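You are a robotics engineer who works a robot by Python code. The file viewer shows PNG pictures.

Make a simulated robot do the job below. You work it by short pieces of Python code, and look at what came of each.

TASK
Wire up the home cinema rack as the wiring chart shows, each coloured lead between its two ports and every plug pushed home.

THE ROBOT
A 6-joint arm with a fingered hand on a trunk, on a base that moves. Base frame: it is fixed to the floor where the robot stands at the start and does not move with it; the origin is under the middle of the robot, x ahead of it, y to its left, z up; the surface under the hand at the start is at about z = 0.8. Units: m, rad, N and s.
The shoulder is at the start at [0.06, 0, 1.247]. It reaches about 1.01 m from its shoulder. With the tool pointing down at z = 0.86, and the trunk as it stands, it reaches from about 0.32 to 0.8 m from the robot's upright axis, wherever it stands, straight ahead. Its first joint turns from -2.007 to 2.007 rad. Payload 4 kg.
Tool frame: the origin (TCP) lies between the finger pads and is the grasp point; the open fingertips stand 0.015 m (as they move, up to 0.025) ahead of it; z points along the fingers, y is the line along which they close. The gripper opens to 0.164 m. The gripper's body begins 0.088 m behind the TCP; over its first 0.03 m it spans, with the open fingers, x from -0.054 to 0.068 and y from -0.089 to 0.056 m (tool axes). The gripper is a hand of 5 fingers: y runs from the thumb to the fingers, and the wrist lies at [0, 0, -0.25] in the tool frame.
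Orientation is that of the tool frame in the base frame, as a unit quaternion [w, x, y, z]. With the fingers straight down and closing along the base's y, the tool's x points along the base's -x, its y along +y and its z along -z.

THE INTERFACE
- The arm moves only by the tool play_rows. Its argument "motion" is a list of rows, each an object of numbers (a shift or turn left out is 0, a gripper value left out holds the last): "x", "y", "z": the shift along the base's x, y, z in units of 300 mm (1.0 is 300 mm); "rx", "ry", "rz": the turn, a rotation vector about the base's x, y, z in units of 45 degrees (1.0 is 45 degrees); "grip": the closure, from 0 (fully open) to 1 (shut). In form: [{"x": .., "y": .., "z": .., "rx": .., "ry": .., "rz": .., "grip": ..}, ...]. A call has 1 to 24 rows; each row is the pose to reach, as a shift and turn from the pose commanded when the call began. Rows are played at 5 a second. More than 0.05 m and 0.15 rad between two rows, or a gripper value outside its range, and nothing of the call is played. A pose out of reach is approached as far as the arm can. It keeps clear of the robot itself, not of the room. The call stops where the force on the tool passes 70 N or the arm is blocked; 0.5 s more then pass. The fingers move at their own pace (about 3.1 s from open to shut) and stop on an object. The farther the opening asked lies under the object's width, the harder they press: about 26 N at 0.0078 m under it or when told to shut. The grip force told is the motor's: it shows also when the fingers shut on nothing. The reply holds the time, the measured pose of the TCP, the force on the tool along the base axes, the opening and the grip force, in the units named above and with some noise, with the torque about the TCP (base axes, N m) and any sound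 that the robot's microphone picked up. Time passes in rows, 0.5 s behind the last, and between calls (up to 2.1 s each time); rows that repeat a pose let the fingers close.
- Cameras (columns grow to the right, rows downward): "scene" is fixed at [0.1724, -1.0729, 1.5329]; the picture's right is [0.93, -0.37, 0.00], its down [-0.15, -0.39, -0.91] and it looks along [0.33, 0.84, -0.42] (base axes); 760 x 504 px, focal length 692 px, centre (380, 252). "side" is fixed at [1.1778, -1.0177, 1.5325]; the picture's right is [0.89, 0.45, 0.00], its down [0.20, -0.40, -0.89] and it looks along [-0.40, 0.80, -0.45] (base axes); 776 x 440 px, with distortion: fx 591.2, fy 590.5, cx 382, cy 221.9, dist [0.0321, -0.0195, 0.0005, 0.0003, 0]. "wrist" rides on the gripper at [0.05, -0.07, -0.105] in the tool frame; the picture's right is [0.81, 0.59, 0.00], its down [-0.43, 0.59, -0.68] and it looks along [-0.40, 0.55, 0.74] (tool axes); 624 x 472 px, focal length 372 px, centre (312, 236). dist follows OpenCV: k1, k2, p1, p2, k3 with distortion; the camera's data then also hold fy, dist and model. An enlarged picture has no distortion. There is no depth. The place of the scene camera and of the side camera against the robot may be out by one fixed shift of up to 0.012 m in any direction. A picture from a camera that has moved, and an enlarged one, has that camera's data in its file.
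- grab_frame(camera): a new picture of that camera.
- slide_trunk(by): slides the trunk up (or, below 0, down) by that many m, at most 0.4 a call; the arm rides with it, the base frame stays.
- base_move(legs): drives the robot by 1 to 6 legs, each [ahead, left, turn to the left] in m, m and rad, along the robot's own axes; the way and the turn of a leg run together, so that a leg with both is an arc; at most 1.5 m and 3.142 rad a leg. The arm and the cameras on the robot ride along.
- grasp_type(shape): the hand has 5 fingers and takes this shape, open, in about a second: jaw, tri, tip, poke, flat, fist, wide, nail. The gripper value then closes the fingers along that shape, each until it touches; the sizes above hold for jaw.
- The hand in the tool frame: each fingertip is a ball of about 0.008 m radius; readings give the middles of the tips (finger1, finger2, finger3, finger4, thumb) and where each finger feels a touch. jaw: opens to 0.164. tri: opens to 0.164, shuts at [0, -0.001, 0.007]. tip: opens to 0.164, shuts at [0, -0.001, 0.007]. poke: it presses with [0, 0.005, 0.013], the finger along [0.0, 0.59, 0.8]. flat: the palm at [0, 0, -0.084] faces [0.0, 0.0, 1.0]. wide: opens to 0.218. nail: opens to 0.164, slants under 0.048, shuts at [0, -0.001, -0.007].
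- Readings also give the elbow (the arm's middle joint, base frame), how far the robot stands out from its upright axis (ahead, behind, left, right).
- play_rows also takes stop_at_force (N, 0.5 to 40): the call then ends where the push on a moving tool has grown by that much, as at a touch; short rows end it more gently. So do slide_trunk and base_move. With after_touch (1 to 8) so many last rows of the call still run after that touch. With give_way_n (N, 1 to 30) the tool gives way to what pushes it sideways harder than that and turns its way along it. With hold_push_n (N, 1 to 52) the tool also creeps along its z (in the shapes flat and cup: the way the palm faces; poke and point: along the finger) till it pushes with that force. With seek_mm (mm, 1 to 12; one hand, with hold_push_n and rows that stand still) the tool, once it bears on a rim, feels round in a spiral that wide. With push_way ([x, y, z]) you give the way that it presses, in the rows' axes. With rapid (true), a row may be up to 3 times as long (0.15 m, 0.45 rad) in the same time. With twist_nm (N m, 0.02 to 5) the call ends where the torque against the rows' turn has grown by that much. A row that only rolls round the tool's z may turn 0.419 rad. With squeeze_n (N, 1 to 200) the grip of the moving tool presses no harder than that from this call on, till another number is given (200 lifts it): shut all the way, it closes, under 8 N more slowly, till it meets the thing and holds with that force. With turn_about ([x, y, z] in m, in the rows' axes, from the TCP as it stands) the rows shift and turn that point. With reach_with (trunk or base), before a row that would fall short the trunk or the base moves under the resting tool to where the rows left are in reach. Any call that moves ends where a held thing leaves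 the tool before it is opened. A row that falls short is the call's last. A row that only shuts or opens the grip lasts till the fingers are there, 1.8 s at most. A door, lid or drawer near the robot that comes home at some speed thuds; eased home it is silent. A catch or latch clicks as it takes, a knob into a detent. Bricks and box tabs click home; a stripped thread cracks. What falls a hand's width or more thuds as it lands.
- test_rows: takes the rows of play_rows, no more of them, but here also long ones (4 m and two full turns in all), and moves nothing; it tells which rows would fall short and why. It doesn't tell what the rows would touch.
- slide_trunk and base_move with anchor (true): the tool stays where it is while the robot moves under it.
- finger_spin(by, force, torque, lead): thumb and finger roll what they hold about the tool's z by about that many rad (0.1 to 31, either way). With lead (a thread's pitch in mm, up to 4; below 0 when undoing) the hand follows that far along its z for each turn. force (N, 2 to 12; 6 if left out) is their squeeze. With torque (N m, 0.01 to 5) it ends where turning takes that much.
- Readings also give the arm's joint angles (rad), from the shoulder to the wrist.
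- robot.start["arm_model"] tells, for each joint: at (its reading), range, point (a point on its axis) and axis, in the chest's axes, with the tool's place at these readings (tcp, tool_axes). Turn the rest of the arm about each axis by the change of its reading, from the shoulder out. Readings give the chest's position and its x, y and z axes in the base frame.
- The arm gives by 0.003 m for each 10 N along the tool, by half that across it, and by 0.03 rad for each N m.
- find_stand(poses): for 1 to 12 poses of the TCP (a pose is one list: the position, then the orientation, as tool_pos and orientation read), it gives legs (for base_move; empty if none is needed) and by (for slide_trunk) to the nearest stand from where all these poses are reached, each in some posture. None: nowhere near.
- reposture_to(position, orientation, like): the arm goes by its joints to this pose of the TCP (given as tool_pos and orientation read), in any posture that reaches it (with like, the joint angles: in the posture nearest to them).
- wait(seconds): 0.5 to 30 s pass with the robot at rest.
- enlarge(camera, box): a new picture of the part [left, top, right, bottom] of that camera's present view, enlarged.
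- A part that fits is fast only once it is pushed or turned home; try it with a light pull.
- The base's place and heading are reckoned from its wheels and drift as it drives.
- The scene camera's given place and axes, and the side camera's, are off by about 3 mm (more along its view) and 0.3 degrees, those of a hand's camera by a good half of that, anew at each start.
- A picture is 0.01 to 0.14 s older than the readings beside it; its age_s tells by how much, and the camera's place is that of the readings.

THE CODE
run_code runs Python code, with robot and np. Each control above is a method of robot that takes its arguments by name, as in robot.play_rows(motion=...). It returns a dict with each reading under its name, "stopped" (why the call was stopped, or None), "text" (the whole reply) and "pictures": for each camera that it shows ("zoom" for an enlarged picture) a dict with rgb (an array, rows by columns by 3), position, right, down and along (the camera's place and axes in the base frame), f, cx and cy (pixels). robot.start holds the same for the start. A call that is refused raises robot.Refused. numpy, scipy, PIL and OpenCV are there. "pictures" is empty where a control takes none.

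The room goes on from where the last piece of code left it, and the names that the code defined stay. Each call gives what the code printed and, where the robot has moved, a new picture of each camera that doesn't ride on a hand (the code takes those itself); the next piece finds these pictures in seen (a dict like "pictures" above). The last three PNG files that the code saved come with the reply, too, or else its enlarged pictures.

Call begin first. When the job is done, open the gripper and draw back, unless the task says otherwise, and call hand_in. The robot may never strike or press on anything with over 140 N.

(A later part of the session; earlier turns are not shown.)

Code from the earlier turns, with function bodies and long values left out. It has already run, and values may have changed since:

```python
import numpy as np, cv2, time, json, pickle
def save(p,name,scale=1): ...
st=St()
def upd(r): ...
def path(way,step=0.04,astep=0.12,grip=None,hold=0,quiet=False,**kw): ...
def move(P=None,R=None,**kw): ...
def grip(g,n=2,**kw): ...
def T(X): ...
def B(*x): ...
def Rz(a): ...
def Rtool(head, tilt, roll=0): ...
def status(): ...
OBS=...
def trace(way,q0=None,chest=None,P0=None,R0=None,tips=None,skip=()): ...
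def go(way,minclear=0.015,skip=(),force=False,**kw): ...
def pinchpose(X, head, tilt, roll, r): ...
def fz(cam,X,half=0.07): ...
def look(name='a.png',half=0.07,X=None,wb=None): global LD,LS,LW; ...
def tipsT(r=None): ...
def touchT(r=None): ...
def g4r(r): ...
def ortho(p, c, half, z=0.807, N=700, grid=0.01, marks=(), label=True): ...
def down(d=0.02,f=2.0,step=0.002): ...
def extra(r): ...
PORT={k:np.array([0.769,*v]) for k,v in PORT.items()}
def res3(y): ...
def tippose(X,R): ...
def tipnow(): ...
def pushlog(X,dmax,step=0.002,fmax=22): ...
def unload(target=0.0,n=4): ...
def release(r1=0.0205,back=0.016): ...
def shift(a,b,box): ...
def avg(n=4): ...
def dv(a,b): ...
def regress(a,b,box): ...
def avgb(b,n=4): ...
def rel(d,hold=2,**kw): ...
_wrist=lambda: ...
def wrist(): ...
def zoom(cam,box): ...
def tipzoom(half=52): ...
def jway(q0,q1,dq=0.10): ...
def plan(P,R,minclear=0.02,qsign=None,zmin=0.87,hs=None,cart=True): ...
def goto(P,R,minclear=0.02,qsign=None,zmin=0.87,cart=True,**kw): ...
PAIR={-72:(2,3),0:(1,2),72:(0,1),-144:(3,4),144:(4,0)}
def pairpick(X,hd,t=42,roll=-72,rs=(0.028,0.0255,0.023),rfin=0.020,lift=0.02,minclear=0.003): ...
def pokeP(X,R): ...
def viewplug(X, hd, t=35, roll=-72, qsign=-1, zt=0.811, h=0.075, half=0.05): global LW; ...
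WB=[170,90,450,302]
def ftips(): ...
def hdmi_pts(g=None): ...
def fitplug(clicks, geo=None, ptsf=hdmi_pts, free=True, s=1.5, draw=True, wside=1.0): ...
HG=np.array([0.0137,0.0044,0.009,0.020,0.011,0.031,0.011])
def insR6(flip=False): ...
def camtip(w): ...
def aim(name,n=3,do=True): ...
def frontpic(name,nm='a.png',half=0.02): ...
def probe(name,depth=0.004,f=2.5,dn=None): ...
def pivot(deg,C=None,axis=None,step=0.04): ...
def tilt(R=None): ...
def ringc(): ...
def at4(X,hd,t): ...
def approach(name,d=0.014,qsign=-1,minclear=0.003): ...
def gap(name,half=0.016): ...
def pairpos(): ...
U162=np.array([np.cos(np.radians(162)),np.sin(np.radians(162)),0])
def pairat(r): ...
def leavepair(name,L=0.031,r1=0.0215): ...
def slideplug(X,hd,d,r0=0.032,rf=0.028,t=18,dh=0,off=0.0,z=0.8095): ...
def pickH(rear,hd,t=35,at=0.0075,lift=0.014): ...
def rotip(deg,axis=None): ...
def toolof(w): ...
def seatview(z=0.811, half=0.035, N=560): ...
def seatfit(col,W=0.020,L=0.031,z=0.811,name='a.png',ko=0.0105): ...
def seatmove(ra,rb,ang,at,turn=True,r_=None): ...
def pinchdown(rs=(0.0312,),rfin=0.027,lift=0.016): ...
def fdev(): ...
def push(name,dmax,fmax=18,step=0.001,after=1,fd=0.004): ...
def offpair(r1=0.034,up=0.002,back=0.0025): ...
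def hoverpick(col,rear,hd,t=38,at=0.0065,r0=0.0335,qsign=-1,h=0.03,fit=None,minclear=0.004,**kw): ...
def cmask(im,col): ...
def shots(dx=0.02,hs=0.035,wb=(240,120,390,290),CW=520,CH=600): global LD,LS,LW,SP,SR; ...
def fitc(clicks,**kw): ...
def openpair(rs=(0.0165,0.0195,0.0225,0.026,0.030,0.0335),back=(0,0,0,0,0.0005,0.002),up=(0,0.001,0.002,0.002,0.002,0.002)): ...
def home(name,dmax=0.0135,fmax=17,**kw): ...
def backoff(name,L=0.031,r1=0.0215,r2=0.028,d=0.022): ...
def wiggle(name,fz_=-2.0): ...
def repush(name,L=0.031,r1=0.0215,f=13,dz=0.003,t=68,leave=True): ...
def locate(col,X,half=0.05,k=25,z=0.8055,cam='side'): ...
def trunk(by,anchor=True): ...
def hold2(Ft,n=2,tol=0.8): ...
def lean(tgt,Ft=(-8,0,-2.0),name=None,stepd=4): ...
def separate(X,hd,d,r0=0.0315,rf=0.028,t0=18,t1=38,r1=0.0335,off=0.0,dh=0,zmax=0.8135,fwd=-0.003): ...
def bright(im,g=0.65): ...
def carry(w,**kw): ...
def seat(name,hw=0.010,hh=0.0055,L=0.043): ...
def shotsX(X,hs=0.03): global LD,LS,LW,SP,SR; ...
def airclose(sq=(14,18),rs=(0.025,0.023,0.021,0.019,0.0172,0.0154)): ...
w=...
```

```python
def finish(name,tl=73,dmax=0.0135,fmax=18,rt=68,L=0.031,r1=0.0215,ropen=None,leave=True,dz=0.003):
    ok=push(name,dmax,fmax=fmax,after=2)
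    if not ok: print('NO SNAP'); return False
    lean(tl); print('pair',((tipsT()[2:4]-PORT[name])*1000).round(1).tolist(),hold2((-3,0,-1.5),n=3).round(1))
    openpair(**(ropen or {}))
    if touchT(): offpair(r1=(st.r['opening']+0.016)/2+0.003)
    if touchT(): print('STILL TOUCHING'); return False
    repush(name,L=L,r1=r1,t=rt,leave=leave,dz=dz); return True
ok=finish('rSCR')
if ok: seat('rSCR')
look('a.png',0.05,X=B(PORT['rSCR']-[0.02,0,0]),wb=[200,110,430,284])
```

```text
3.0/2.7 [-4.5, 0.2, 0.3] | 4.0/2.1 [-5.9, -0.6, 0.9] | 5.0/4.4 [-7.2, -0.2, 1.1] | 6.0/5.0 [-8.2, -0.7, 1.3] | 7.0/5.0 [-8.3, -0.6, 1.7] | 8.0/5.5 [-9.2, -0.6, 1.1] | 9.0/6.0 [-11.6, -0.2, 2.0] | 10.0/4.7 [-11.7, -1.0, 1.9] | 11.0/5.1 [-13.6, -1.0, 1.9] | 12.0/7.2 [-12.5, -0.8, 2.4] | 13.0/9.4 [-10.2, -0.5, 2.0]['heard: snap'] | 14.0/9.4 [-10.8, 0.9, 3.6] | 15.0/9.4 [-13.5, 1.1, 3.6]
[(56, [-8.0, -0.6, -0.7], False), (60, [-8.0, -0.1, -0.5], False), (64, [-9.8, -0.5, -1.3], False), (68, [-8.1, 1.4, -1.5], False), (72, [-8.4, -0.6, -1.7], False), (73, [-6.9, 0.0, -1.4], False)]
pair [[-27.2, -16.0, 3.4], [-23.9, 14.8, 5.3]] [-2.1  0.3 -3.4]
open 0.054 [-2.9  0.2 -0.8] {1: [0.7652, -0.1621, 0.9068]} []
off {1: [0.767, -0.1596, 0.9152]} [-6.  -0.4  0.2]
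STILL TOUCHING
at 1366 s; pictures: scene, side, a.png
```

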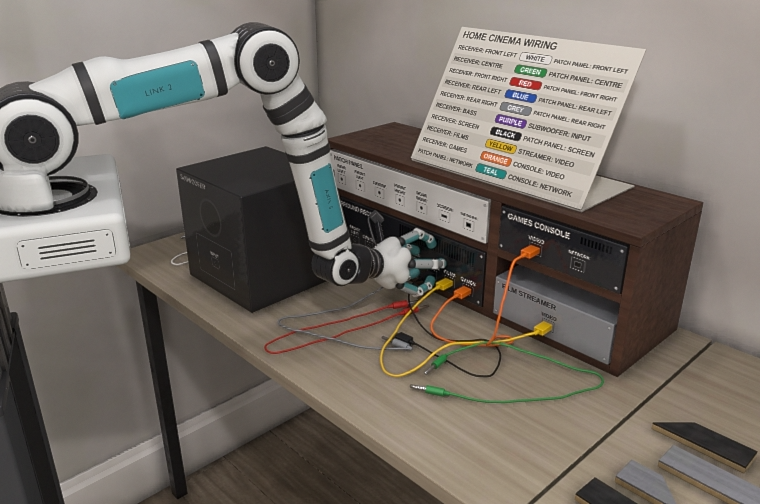

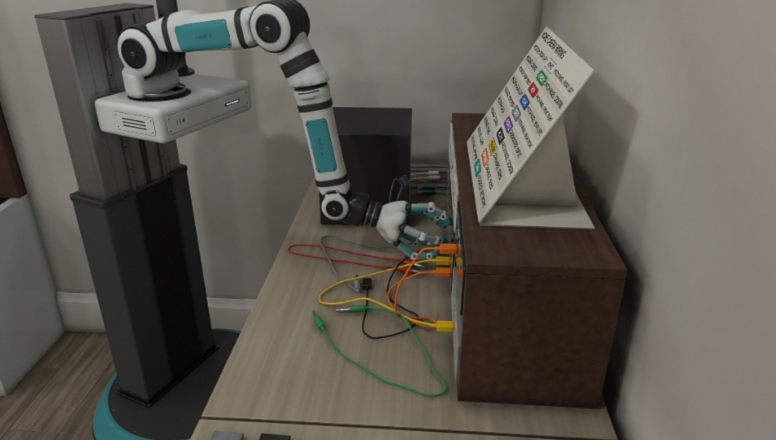

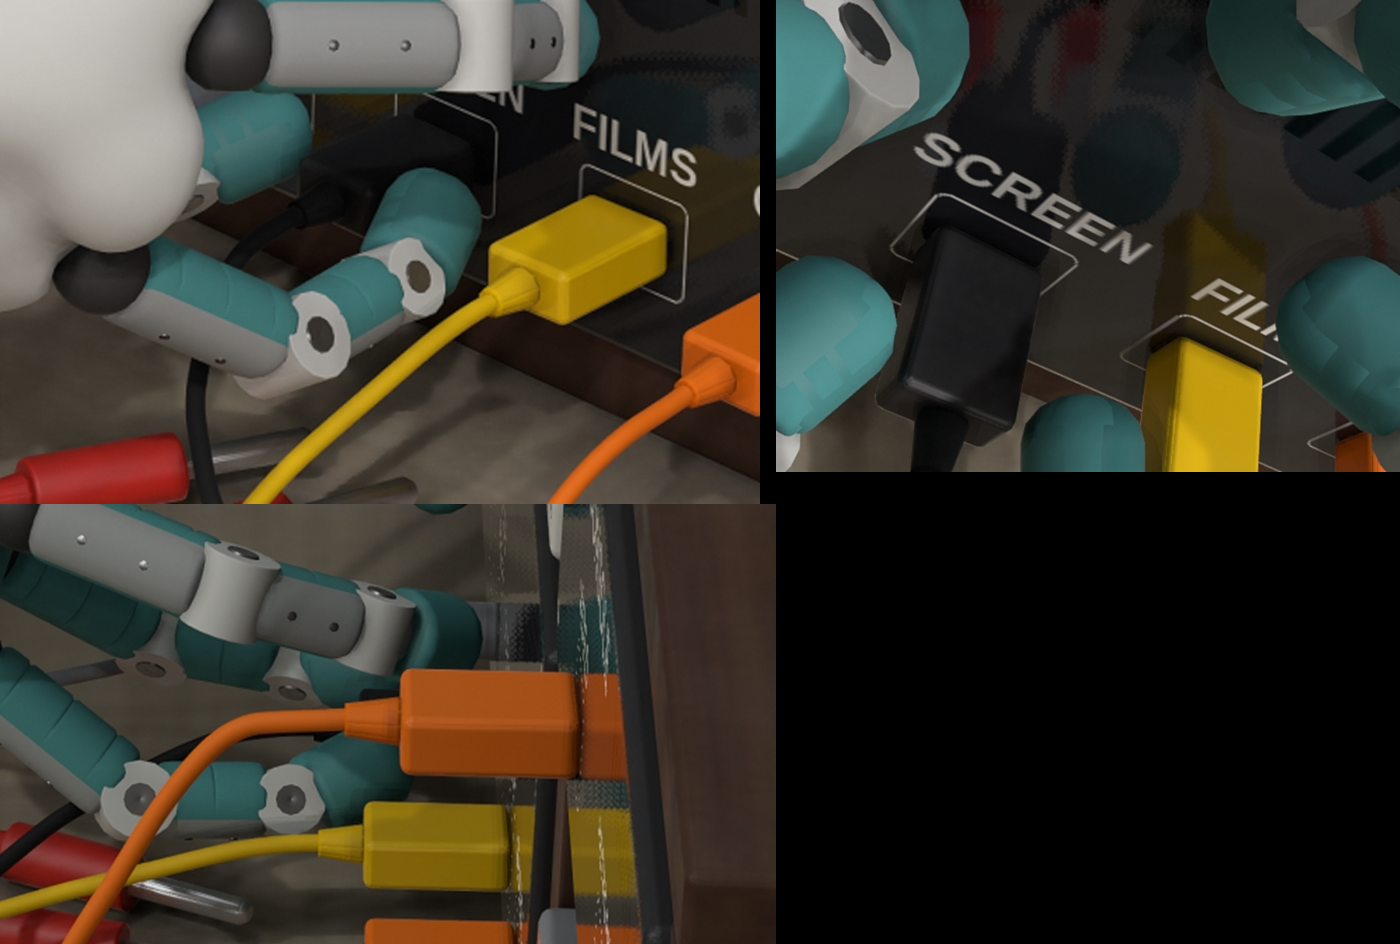

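```python
import inspect
repush('rSCR')
status()
```

```text
behind {} [[-45.5, -11.4, 4.8], [-47.1, 13.5, 4.7]]
[(-46.0, 0.4), (-45.1, -1.9), (-44.3, -4.8), (-45.0, -7.5), (-43.8, -9.9), (-43.9, -12.2), (-42.0, -16.2)] [-16.2  -2.2   0.3] {3: [0.7341, -0.1742, 0.8443], 4: [0.7347, -0.1527, 0.8418]}
[[-15.3, -2.6, -0.2], [-14.9, -1.6, -0.0], [-14.8, -2.2, -1.3], [-14.9, -0.8, -1.9], [-15.4, -0.2, -2.5]] [-16.2  -1.2  -2.9] []
left None {}
T [ 0.7056 -0.1613  0.9112] q [-0.194, 0.829, 0.031, 0.523] F [-0.6, -0.1, -0.1] open 0.0401 gf 0.0 J [-0.058, 1.105, 0.0, 1.868, -0.365, -1.028, 1.953] base [0.0003, -0.0001, 0.005] trunk [-0.803, 0.187]
at 1386 s; pictures: scene, side, b.png
```

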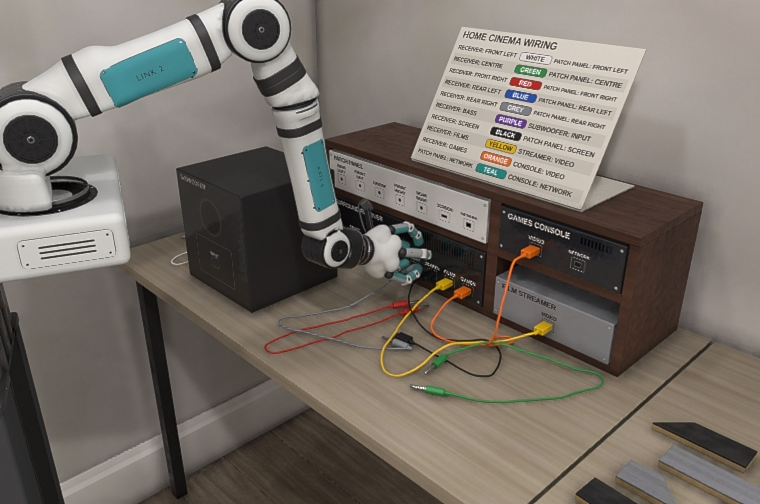

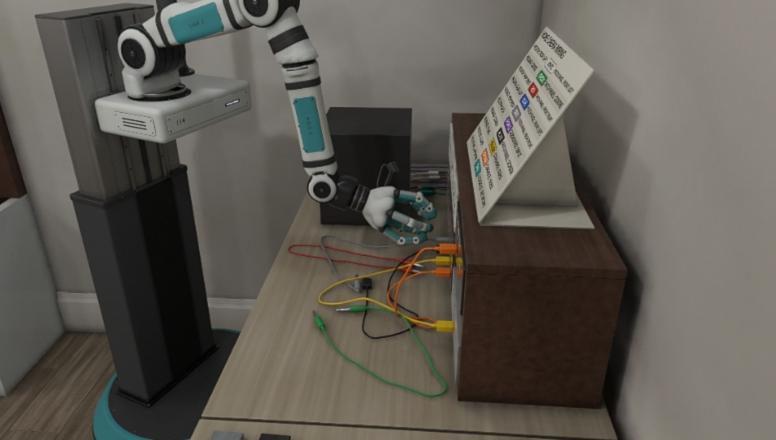

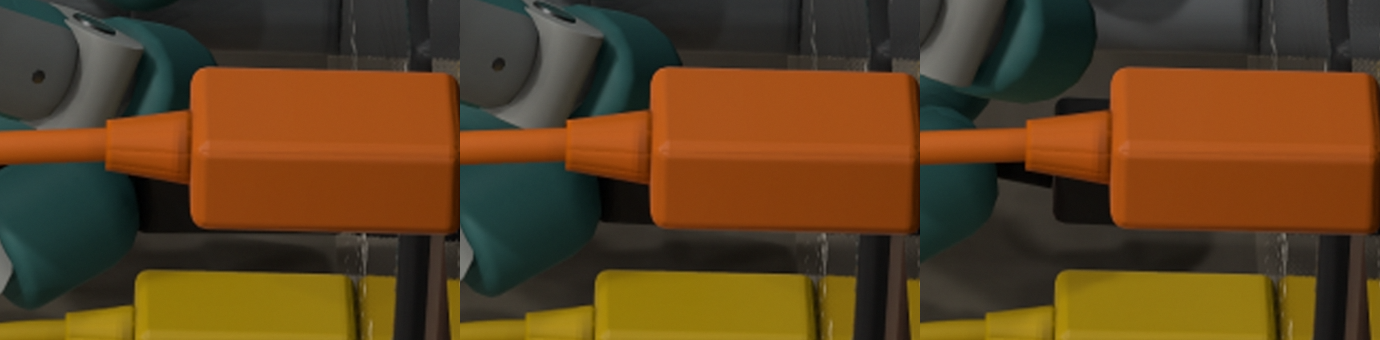

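```python
seat('rSCR')
import types
fs=[k for k,v in globals().items() if isinstance(v,types.FunctionType)]
print(fs)
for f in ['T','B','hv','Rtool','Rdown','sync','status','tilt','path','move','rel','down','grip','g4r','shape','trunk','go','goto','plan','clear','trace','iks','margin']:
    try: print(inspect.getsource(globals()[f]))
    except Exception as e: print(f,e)
print(OBS)
```

```text
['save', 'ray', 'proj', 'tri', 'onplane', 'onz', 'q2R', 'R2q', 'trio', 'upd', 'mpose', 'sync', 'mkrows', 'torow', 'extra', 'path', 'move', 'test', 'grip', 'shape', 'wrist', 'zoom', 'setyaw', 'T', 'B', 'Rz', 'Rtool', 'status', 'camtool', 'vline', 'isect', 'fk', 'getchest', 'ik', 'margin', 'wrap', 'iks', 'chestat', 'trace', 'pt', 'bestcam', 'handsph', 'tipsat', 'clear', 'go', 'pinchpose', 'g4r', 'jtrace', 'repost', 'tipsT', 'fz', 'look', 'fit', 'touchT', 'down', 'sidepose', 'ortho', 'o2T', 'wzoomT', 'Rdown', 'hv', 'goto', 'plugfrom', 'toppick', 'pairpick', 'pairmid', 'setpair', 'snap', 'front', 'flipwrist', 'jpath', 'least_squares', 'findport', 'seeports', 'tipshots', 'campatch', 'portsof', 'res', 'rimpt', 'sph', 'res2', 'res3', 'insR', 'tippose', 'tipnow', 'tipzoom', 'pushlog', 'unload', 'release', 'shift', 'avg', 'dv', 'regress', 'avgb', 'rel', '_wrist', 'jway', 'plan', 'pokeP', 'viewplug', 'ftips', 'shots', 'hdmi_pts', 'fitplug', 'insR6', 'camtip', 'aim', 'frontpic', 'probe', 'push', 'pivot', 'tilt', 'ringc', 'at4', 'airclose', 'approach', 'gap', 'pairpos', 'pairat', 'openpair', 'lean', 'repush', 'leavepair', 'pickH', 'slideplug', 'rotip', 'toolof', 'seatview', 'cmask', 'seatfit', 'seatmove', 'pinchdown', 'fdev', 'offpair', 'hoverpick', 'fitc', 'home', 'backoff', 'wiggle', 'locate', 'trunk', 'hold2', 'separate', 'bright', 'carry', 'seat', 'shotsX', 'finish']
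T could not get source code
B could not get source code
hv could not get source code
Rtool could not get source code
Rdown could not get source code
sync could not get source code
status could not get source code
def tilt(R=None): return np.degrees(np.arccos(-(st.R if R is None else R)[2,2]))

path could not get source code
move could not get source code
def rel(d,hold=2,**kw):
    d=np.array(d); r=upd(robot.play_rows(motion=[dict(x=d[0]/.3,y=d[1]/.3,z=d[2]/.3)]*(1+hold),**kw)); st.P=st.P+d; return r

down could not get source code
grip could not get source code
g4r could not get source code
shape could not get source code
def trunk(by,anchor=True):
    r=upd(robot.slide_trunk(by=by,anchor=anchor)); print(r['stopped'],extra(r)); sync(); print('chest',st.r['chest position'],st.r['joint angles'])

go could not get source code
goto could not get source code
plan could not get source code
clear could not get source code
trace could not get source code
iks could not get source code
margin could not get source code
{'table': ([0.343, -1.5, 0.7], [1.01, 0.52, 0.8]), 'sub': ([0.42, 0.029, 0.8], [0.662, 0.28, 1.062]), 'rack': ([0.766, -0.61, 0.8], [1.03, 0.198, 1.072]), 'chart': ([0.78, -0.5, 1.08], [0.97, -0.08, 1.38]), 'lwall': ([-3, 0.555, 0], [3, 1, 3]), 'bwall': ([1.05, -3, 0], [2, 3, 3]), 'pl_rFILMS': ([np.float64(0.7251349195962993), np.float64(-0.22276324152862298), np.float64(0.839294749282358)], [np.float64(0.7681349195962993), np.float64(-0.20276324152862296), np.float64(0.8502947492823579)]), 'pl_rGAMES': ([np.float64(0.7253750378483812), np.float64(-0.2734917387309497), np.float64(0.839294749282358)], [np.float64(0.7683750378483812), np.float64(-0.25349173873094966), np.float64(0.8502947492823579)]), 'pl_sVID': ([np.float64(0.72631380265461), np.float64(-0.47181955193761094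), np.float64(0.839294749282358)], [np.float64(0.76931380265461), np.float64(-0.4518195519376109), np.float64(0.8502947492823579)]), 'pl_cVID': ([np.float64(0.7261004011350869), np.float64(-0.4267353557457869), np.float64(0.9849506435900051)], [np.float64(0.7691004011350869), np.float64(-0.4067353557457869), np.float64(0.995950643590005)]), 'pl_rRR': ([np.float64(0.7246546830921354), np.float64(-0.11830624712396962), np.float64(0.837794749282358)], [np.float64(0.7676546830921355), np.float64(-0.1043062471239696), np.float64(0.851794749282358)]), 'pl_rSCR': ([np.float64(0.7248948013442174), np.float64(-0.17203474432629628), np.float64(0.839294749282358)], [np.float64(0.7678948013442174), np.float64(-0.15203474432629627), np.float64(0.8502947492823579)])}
at 1386 s; pictures: none, as the robot has not moved
```

```python
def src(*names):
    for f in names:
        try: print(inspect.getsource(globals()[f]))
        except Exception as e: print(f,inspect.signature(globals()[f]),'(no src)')
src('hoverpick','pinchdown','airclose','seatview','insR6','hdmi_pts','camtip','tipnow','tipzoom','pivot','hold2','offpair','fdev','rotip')
print(HG, PAIR, U162)
```

```text
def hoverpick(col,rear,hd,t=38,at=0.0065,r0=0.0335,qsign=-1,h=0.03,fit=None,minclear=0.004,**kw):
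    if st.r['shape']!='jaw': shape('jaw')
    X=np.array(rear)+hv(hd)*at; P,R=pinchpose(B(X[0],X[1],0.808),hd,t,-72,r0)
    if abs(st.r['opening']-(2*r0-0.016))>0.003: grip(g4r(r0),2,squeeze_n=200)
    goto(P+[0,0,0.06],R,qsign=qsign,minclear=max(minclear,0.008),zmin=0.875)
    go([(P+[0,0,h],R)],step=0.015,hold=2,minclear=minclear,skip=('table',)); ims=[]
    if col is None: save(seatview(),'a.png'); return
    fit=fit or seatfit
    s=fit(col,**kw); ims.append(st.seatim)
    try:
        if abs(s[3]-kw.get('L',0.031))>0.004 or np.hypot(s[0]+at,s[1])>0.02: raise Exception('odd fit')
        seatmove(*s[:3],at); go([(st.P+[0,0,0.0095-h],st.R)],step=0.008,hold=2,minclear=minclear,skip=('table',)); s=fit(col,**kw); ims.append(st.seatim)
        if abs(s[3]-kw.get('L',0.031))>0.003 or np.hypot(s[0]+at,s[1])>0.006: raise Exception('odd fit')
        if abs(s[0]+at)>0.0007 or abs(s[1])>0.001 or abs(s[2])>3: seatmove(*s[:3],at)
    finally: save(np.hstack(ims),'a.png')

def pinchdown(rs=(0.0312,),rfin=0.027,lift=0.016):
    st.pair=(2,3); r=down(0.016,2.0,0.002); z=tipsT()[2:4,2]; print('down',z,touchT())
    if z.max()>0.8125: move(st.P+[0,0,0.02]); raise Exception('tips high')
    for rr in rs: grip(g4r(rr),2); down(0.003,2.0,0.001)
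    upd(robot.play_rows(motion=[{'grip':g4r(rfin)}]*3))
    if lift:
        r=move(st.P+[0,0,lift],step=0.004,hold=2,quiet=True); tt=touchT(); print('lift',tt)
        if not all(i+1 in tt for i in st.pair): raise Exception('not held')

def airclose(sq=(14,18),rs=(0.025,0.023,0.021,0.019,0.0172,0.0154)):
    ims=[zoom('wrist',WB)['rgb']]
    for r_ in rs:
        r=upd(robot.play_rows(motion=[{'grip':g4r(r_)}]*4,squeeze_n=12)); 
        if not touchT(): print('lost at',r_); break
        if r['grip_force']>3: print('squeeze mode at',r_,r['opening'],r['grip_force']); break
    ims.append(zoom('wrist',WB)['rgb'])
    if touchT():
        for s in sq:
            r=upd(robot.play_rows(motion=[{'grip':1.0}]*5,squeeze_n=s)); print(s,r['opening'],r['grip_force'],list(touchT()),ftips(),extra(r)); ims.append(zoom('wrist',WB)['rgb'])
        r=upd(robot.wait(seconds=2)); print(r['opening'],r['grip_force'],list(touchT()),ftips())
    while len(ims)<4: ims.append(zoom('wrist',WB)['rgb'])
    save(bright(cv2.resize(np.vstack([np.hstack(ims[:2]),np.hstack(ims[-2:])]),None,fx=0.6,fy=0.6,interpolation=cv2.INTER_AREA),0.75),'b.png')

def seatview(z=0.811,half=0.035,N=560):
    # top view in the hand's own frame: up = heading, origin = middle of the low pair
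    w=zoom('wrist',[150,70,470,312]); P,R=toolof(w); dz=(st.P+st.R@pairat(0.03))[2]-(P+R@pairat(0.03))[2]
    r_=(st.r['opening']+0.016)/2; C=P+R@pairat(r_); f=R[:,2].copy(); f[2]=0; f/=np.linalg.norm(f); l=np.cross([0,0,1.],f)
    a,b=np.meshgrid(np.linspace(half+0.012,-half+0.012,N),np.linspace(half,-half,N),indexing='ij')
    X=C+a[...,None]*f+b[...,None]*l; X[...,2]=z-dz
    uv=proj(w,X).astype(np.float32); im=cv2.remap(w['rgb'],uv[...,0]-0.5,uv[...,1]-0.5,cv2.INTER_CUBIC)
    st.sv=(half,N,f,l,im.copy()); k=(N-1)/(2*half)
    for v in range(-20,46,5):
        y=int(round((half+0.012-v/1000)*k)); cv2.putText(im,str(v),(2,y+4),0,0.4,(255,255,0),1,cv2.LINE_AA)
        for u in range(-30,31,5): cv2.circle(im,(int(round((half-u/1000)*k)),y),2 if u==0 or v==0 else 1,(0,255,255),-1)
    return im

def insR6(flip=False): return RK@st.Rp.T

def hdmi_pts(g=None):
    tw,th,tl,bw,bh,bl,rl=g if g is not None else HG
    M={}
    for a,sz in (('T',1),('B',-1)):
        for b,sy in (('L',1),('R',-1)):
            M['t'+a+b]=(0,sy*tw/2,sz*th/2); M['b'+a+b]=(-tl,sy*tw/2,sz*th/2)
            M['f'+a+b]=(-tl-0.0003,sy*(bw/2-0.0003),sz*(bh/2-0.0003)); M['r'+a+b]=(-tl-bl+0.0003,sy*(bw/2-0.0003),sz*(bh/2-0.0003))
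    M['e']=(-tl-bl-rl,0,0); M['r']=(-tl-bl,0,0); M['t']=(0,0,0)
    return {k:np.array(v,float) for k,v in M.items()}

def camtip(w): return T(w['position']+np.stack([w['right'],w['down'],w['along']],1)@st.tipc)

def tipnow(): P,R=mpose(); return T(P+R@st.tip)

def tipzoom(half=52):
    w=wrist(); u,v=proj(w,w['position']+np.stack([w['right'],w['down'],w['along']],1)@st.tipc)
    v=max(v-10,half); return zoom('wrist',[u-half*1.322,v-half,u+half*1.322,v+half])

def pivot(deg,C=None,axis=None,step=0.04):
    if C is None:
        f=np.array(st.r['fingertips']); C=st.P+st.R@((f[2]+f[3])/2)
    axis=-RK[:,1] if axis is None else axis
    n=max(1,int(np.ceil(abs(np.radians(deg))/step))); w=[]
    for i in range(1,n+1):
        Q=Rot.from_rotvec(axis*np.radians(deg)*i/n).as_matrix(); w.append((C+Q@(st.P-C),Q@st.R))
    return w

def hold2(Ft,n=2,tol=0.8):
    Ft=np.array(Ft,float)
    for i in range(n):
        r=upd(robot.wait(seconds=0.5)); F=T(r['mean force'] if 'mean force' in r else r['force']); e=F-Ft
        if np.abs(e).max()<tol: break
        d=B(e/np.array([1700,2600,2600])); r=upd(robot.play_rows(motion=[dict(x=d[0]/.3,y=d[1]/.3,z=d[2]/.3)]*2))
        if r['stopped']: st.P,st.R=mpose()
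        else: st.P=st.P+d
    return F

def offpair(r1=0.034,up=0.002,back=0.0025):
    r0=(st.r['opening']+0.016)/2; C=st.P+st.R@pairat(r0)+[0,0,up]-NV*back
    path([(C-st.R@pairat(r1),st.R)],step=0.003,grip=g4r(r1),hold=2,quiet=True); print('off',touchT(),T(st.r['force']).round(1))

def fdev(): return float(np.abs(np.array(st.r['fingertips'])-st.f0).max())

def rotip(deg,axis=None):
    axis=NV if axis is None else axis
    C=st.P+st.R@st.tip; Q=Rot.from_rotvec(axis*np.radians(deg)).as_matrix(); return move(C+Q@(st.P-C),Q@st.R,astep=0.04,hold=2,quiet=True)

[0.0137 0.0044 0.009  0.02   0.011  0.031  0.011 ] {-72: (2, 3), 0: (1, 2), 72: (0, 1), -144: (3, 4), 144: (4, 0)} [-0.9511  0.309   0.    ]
at 1386 s; pictures: none, as the robot has not moved
```

```python
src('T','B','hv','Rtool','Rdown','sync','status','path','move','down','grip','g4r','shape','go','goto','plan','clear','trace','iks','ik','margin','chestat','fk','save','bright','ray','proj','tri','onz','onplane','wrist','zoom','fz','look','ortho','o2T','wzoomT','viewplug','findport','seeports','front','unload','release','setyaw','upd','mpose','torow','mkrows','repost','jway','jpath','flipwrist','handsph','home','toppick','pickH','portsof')
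print({k:(v if np.size(v)<10 and not isinstance(v,dict) else '...') for k,v in vars(st).items() if not isinstance(v,(tuple,dict))} if hasattr(st,'__dict__') else st)
print(st.r['text'])
```

```text
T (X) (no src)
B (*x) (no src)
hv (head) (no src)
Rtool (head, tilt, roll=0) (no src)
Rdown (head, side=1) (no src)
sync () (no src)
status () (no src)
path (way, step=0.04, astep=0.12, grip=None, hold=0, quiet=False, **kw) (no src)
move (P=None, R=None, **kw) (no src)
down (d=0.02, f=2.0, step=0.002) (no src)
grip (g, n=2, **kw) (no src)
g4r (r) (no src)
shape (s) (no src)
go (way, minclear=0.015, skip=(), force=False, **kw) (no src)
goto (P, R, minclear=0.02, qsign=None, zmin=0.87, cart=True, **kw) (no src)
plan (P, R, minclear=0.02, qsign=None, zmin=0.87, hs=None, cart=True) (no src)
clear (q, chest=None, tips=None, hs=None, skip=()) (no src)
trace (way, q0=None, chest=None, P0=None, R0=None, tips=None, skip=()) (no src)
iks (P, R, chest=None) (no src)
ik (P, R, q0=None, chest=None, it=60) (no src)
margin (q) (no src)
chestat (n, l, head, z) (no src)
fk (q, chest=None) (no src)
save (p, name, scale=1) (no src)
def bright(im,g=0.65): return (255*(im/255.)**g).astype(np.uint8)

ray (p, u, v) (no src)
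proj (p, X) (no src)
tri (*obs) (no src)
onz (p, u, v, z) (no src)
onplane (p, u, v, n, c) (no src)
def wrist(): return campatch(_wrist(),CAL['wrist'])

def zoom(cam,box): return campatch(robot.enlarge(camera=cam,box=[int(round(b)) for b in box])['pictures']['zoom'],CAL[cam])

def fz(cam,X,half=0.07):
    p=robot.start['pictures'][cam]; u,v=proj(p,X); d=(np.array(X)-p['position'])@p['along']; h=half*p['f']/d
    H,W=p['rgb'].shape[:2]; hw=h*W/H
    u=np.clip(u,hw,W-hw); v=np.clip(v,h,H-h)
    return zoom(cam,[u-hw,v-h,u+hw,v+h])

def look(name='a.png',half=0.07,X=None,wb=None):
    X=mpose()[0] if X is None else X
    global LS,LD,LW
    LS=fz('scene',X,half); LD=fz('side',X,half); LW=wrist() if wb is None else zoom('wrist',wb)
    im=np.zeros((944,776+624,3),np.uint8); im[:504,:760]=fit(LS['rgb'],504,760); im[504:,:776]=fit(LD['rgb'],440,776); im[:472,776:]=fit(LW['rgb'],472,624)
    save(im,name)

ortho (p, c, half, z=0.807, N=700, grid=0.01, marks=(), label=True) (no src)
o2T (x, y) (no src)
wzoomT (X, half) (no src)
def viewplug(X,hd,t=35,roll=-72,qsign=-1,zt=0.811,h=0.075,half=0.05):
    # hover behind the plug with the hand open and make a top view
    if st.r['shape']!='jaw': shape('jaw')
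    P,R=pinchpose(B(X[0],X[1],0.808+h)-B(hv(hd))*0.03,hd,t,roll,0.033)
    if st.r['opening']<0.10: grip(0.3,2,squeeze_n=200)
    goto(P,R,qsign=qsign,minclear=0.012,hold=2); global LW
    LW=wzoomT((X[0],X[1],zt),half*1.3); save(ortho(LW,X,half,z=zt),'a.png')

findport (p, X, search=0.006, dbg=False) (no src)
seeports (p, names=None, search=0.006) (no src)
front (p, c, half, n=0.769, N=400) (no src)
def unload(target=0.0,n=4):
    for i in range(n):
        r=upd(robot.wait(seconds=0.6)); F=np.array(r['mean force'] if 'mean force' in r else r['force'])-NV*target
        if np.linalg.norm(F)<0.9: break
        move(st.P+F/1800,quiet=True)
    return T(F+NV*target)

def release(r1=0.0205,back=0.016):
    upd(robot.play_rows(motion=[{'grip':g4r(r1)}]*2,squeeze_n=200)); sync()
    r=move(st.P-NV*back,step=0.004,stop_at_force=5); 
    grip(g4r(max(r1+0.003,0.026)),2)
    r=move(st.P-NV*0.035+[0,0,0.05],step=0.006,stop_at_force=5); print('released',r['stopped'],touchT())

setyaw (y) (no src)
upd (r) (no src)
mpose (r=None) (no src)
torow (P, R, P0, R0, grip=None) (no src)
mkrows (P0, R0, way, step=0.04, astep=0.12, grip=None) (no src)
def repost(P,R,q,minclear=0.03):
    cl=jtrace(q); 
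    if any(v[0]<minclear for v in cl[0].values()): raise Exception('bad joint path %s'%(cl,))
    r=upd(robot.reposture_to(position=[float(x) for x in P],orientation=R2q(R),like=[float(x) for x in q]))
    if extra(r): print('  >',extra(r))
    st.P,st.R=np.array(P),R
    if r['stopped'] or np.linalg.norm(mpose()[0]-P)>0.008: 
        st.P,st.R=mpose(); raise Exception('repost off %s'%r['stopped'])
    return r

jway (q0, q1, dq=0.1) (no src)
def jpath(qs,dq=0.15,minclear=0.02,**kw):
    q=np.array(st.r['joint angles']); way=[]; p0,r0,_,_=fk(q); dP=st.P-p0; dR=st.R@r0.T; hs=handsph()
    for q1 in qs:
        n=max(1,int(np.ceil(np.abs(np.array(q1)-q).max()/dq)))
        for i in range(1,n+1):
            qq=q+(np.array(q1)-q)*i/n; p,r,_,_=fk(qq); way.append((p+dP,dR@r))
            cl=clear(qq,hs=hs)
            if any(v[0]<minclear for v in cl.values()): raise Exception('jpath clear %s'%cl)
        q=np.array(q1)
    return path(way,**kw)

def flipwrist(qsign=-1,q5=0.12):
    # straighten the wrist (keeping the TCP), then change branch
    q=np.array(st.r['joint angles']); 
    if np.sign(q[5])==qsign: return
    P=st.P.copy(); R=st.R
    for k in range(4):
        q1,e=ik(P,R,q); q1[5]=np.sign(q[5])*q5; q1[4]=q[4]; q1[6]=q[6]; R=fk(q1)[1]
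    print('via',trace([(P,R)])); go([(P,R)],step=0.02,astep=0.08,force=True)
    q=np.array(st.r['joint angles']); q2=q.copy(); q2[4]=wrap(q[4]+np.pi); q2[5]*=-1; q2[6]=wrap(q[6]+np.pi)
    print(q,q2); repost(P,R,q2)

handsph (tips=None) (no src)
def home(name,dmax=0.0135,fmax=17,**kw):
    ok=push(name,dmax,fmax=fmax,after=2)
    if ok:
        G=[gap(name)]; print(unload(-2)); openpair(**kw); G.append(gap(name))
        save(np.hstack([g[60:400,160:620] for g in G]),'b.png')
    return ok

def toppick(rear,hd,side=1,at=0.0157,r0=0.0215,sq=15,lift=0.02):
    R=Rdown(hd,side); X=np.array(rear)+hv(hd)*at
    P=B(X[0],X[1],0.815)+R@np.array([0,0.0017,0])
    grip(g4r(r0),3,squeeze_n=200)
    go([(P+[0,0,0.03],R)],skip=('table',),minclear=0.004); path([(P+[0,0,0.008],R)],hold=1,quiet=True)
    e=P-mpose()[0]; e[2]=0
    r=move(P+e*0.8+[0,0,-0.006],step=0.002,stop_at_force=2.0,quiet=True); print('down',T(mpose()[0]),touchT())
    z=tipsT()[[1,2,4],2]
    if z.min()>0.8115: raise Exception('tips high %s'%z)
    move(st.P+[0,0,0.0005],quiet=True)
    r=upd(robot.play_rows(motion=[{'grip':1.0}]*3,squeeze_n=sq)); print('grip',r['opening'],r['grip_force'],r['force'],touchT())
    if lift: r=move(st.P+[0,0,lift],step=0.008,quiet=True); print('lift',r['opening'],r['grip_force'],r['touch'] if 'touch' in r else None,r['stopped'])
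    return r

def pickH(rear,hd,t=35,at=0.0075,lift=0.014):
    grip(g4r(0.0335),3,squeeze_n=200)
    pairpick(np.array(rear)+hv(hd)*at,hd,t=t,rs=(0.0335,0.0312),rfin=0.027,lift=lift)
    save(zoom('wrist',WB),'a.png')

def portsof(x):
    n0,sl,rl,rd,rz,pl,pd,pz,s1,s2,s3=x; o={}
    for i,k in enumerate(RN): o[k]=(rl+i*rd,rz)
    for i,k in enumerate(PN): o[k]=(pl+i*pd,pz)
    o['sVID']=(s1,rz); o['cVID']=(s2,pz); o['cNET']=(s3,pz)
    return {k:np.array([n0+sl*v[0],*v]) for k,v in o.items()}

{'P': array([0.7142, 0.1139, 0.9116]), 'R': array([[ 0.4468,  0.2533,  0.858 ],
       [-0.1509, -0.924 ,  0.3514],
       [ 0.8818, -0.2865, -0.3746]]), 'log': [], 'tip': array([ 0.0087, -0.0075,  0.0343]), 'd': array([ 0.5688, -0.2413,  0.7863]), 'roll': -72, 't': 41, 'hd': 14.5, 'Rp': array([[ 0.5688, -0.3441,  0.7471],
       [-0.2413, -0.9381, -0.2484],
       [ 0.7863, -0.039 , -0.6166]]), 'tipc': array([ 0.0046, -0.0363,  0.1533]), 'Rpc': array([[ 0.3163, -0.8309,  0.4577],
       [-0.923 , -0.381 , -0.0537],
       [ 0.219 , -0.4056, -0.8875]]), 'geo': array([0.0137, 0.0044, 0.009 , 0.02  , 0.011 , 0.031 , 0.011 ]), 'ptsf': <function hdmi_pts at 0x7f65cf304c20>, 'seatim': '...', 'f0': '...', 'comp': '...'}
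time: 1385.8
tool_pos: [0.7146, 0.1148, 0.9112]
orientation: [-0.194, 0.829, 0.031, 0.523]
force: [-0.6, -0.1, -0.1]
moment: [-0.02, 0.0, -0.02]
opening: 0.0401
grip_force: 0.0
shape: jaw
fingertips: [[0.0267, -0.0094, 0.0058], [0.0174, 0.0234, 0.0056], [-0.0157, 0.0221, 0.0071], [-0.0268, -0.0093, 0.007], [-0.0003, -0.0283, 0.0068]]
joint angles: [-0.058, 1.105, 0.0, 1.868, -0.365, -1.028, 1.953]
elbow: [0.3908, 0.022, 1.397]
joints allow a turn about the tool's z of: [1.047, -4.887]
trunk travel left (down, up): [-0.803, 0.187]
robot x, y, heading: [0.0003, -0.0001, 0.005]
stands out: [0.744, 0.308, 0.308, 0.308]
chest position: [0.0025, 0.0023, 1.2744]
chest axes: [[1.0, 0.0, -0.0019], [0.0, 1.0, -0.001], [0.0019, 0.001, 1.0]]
at 1386 s; pictures: none, as the robot has not moved
```

```python
go([(st.P+B(-0.06,0,0.04),st.R)],step=0.02,minclear=0.004)
viewplug((0.575,-0.265),90,t=30,h=0.09,half=0.07)
save(bright(ortho(LW,(0.575,-0.265),0.07,z=0.811)),'a.png')
save(bright(np.hstack([fz('scene',B(0.575,-0.265,0.81),0.07)['rgb'][:440],fz('side',B(0.575,-0.265,0.81),0.07)['rgb']])),'b.png')
status()
```

```text
Traceback (most recent call last):
  File "code182", line 4, in <module>
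    save(bright(np.hstack([fz('scene',B(0.575,-0.265,0.81),0.07)['rgb'][:440],fz('side',B(0.575,-0.265,0.81),0.07)['rgb']])),'b.png')
                ~~~~~~~~~^^^^^^^^^^^^^^^^^^^^^^^^^^^^^^^^^^^^^^^^^^^^^^^^^^^^^^^^^^^^^^^^^^^^^^^^^^^^^^^^^^^^^^^^^^^^^^^^^^
ValueError: all the input array dimensions except for the concatenation axis must match exactly, but along dimension 0, the array at index 0 has size 440 and the array at index 1 has size 443
at 1393 s; pictures: scene, side, a.png
```

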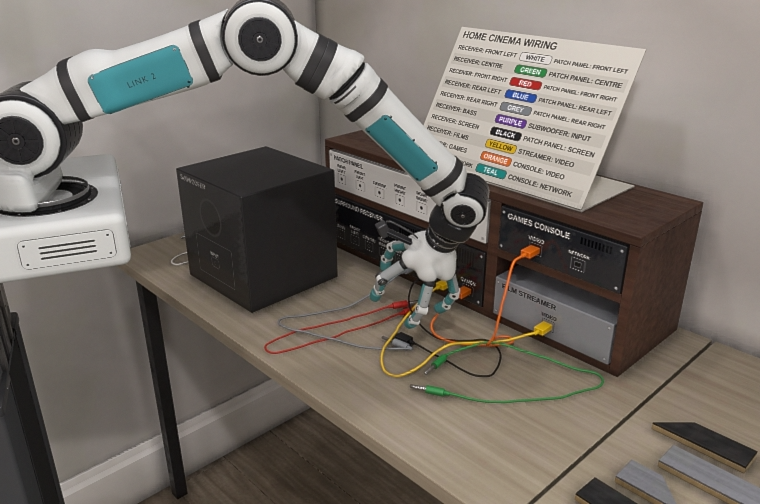

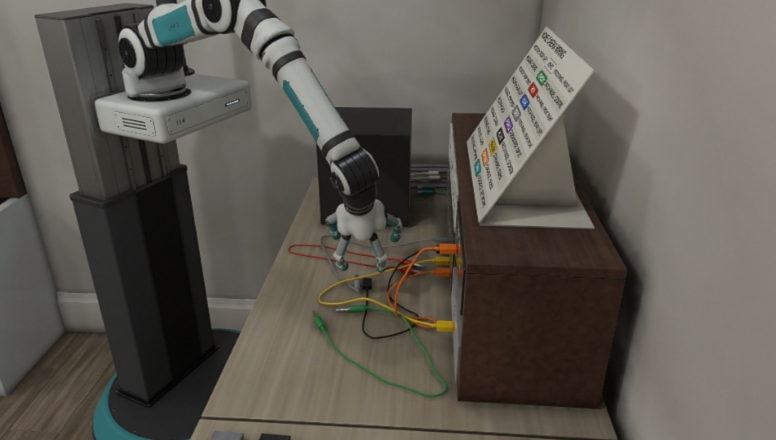

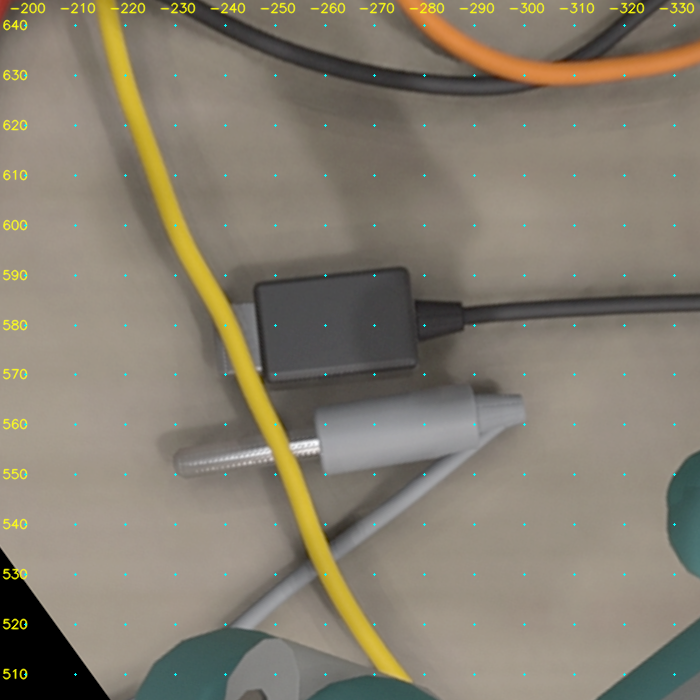

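```python
def two(X,half=0.05,name='b.png',g=0.65):
    a=fz('scene',B(X),half)['rgb']; b=fz('side',B(X),half)['rgb']; h=min(a.shape[0],b.shape[0]); o=(a.shape[0]-h)//2
    save(bright(np.hstack([a[o:o+h],b[:h]]),g),name)
def drag(X,hd,d,ztop=0.811,t=30,r=0.016,dh=0,f=2.5,qsign=-1):
    P,R=pinchpose(B(X[0],X[1],ztop+0.008),hd,t,-72,r)
    if abs(st.r['opening']-(2*r-0.016))>0.002: grip(g4r(r),3,squeeze_n=200)
    goto(P+[0,0,0.06],R,qsign=qsign,minclear=0.008,zmin=0.875)
    go([(P+[0,0,0.008],R)],step=0.015,hold=1,minclear=0.004,skip=('table',))
    r_=down(0.014,f,0.002); print('down',tipsT()[2:4].round(4).tolist(),touchT(),T(r_['force']).round(1))
    C=st.P+st.R@pairat(r); R2=Rz(np.radians(dh))@st.R
    r_=path([(C+B(d[0],d[1],0)-R2@pairat(r),R2)],step=0.004,astep=0.05,hold=2,quiet=True); print('drag',touchT(),T(r_['mean force']).round(1))
    move(st.P+[0,0,0.05],step=0.01,quiet=True)
go([(st.P+[0,0,0.02],st.R)],minclear=0.004)
drag((0.580,-0.2645),5,(0.017,-0.020))
two((0.585,-0.28,0.81),0.07)
```

```text
down [[0.5813, -0.2722, 0.8214], [0.5793, -0.2544, 0.8209]] {3: [0.5838, -0.2674, 0.8135]} [-0.6 -0.4  0.3]
drag {} [-0.1  0.2  0. ]
at 1406 s; pictures: scene, side, b.png
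```

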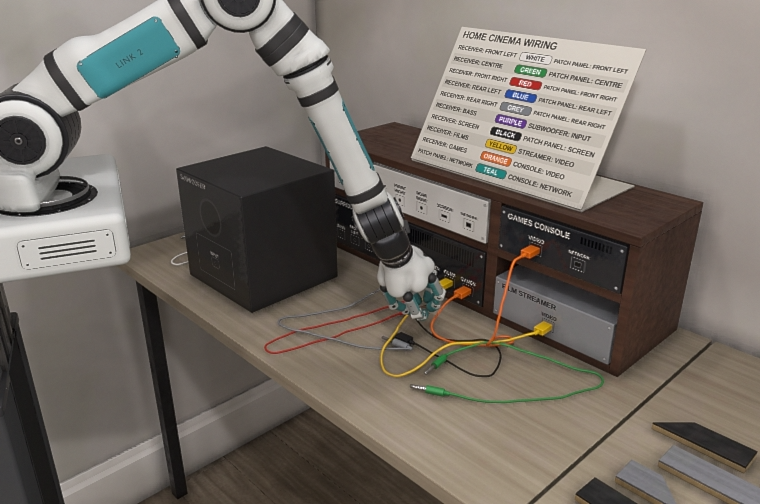

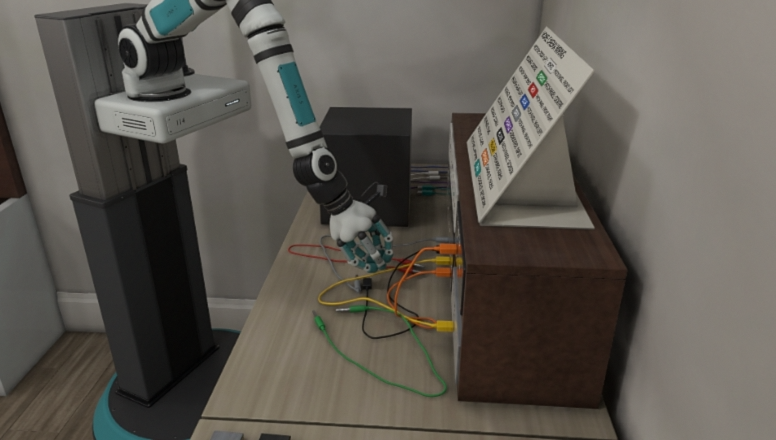

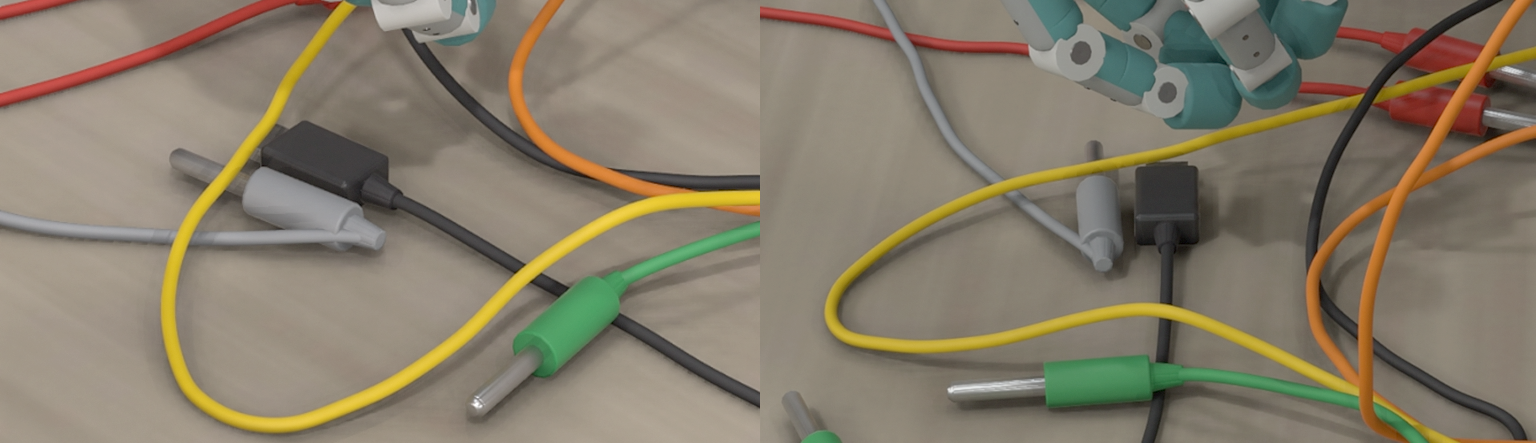

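```python
def drag(X,hd,d,ztop=0.811,t=30,r=0.016,dh=0,f=3,qsign=-1):
    P,R=pinchpose(B(X[0],X[1],ztop+0.008),hd,t,-72,r)
    if abs(st.r['opening']-(2*r-0.016))>0.002: grip(g4r(r),3,squeeze_n=200)
    if np.linalg.norm(P-st.P)>0.08: goto(P+[0,0,0.06],R,qsign=qsign,minclear=0.008,zmin=0.875)
    go([(P+[0,0,0.03],R),(P+[0,0,0.005],R)],step=0.015,hold=1,minclear=0.004,skip=('table',))
    for i in range(12):
        r_=move(st.P+[0,0,-0.001],hold=2,quiet=True); F=T(r_['mean force'])
        if F[2]>f: break
    print('down',tipsT()[2:4].round(4).tolist(),touchT(),F.round(1))
    C=st.P+st.R@pairat(r); R2=Rz(np.radians(dh))@st.R
    r_=path([(C+B(d[0],d[1],0)-R2@pairat(r),R2)],step=0.004,astep=0.05,hold=2,quiet=True); print('drag',touchT(),T(r_['mean force']).round(1))
    move(st.P+[0,0,0.05],step=0.01,quiet=True)
drag((0.581,-0.2655),5,(0.018,-0.020))
two((0.585,-0.28,0.81),0.07)
```

```text
down [[0.5851, -0.2748, 0.8194], [0.5833, -0.2564, 0.82]] {3: [0.5881, -0.269, 0.8112], 4: [0.5885, -0.2609, 0.8117]} [-0.5  0.5  4.1]
drag {4: [0.5928, -0.2746, 0.8123]} [0.5 0.5 1.9]
at 1416 s; pictures: scene, side, b.png
```

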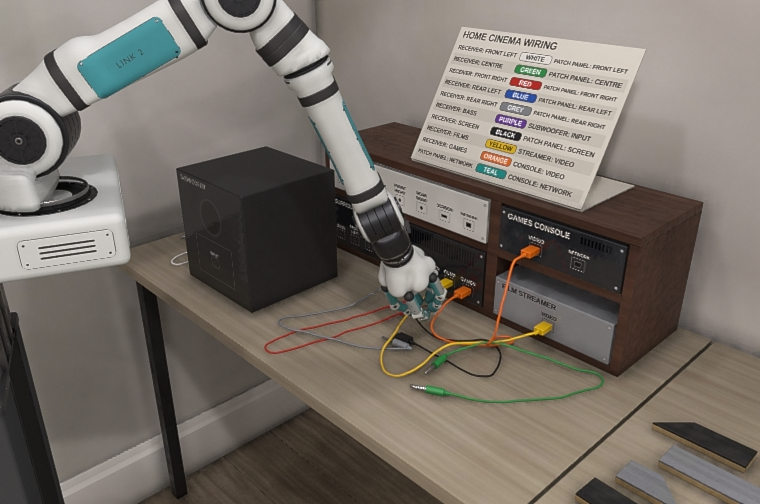

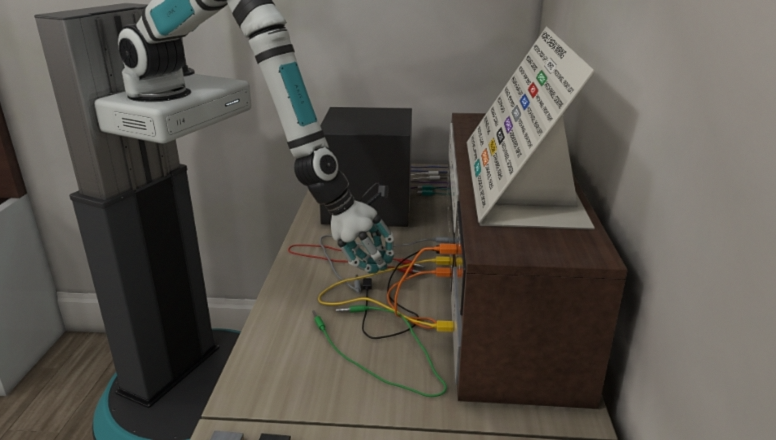

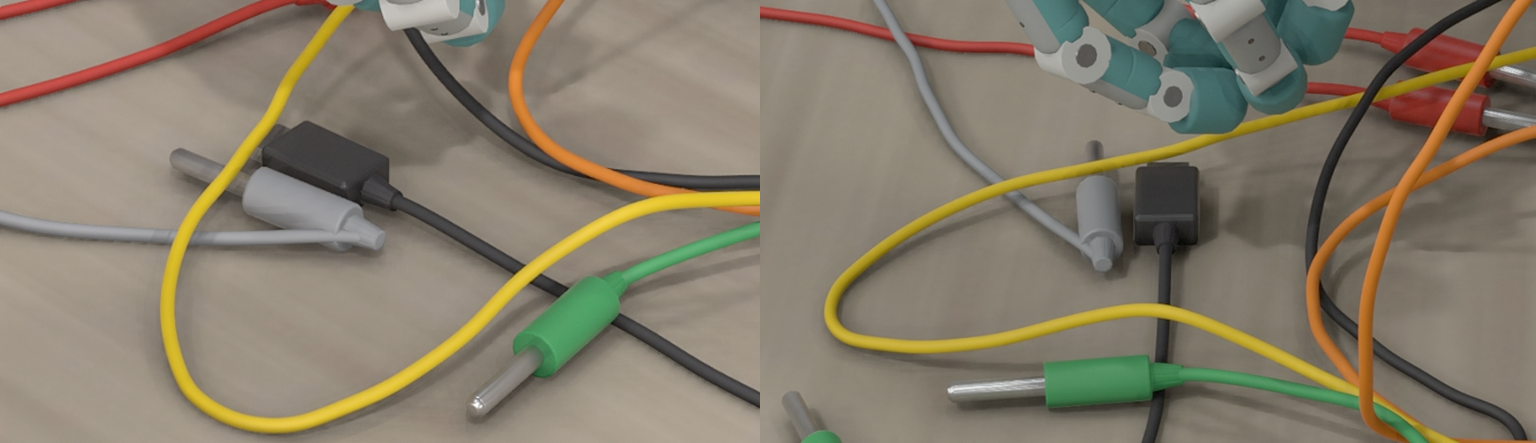

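```python
def pairT(): return tipsT()[2:4].mean(0)
def fixpair(X,n=2):
    for i in range(n):
        e=np.array(X)[:2]-pairT()[:2]
        if np.abs(e).max()<0.0006: break
        move(st.P+B(e[0],e[1],0),hold=2,quiet=True)
hd=94; r0=0.0185; X=np.array([0.5835,-0.310,0.808])
grip(g4r(r0),3,squeeze_n=200)
P,R=pinchpose(B(X),hd,22,-72,r0)
goto(P+[0,0,0.06],R,qsign=-1,minclear=0.008,zmin=0.87)
go([(P+[0,0,0.014],R)],step=0.015,hold=2,minclear=0.004,skip=('table',)); print(tipsT().round(4)); fixpair(X); print(tipsT().round(4))
save(bright(seatview(0.805)),'a.png')
```

```text
[[ 0.5844 -0.2808  0.8344]
 [ 0.6025 -0.29    0.8297]
 [ 0.5965 -0.3108  0.8218]
 [ 0.5748 -0.3113  0.8207]
 [ 0.567  -0.2934  0.8295]]
[[ 0.5823 -0.2794  0.8339]
 [ 0.6003 -0.2886  0.8292]
 [ 0.5943 -0.3094  0.8213]
 [ 0.5727 -0.3099  0.8202]
 [ 0.5648 -0.292   0.829 ]]
at 1423 s; pictures: scene, side, a.png
```

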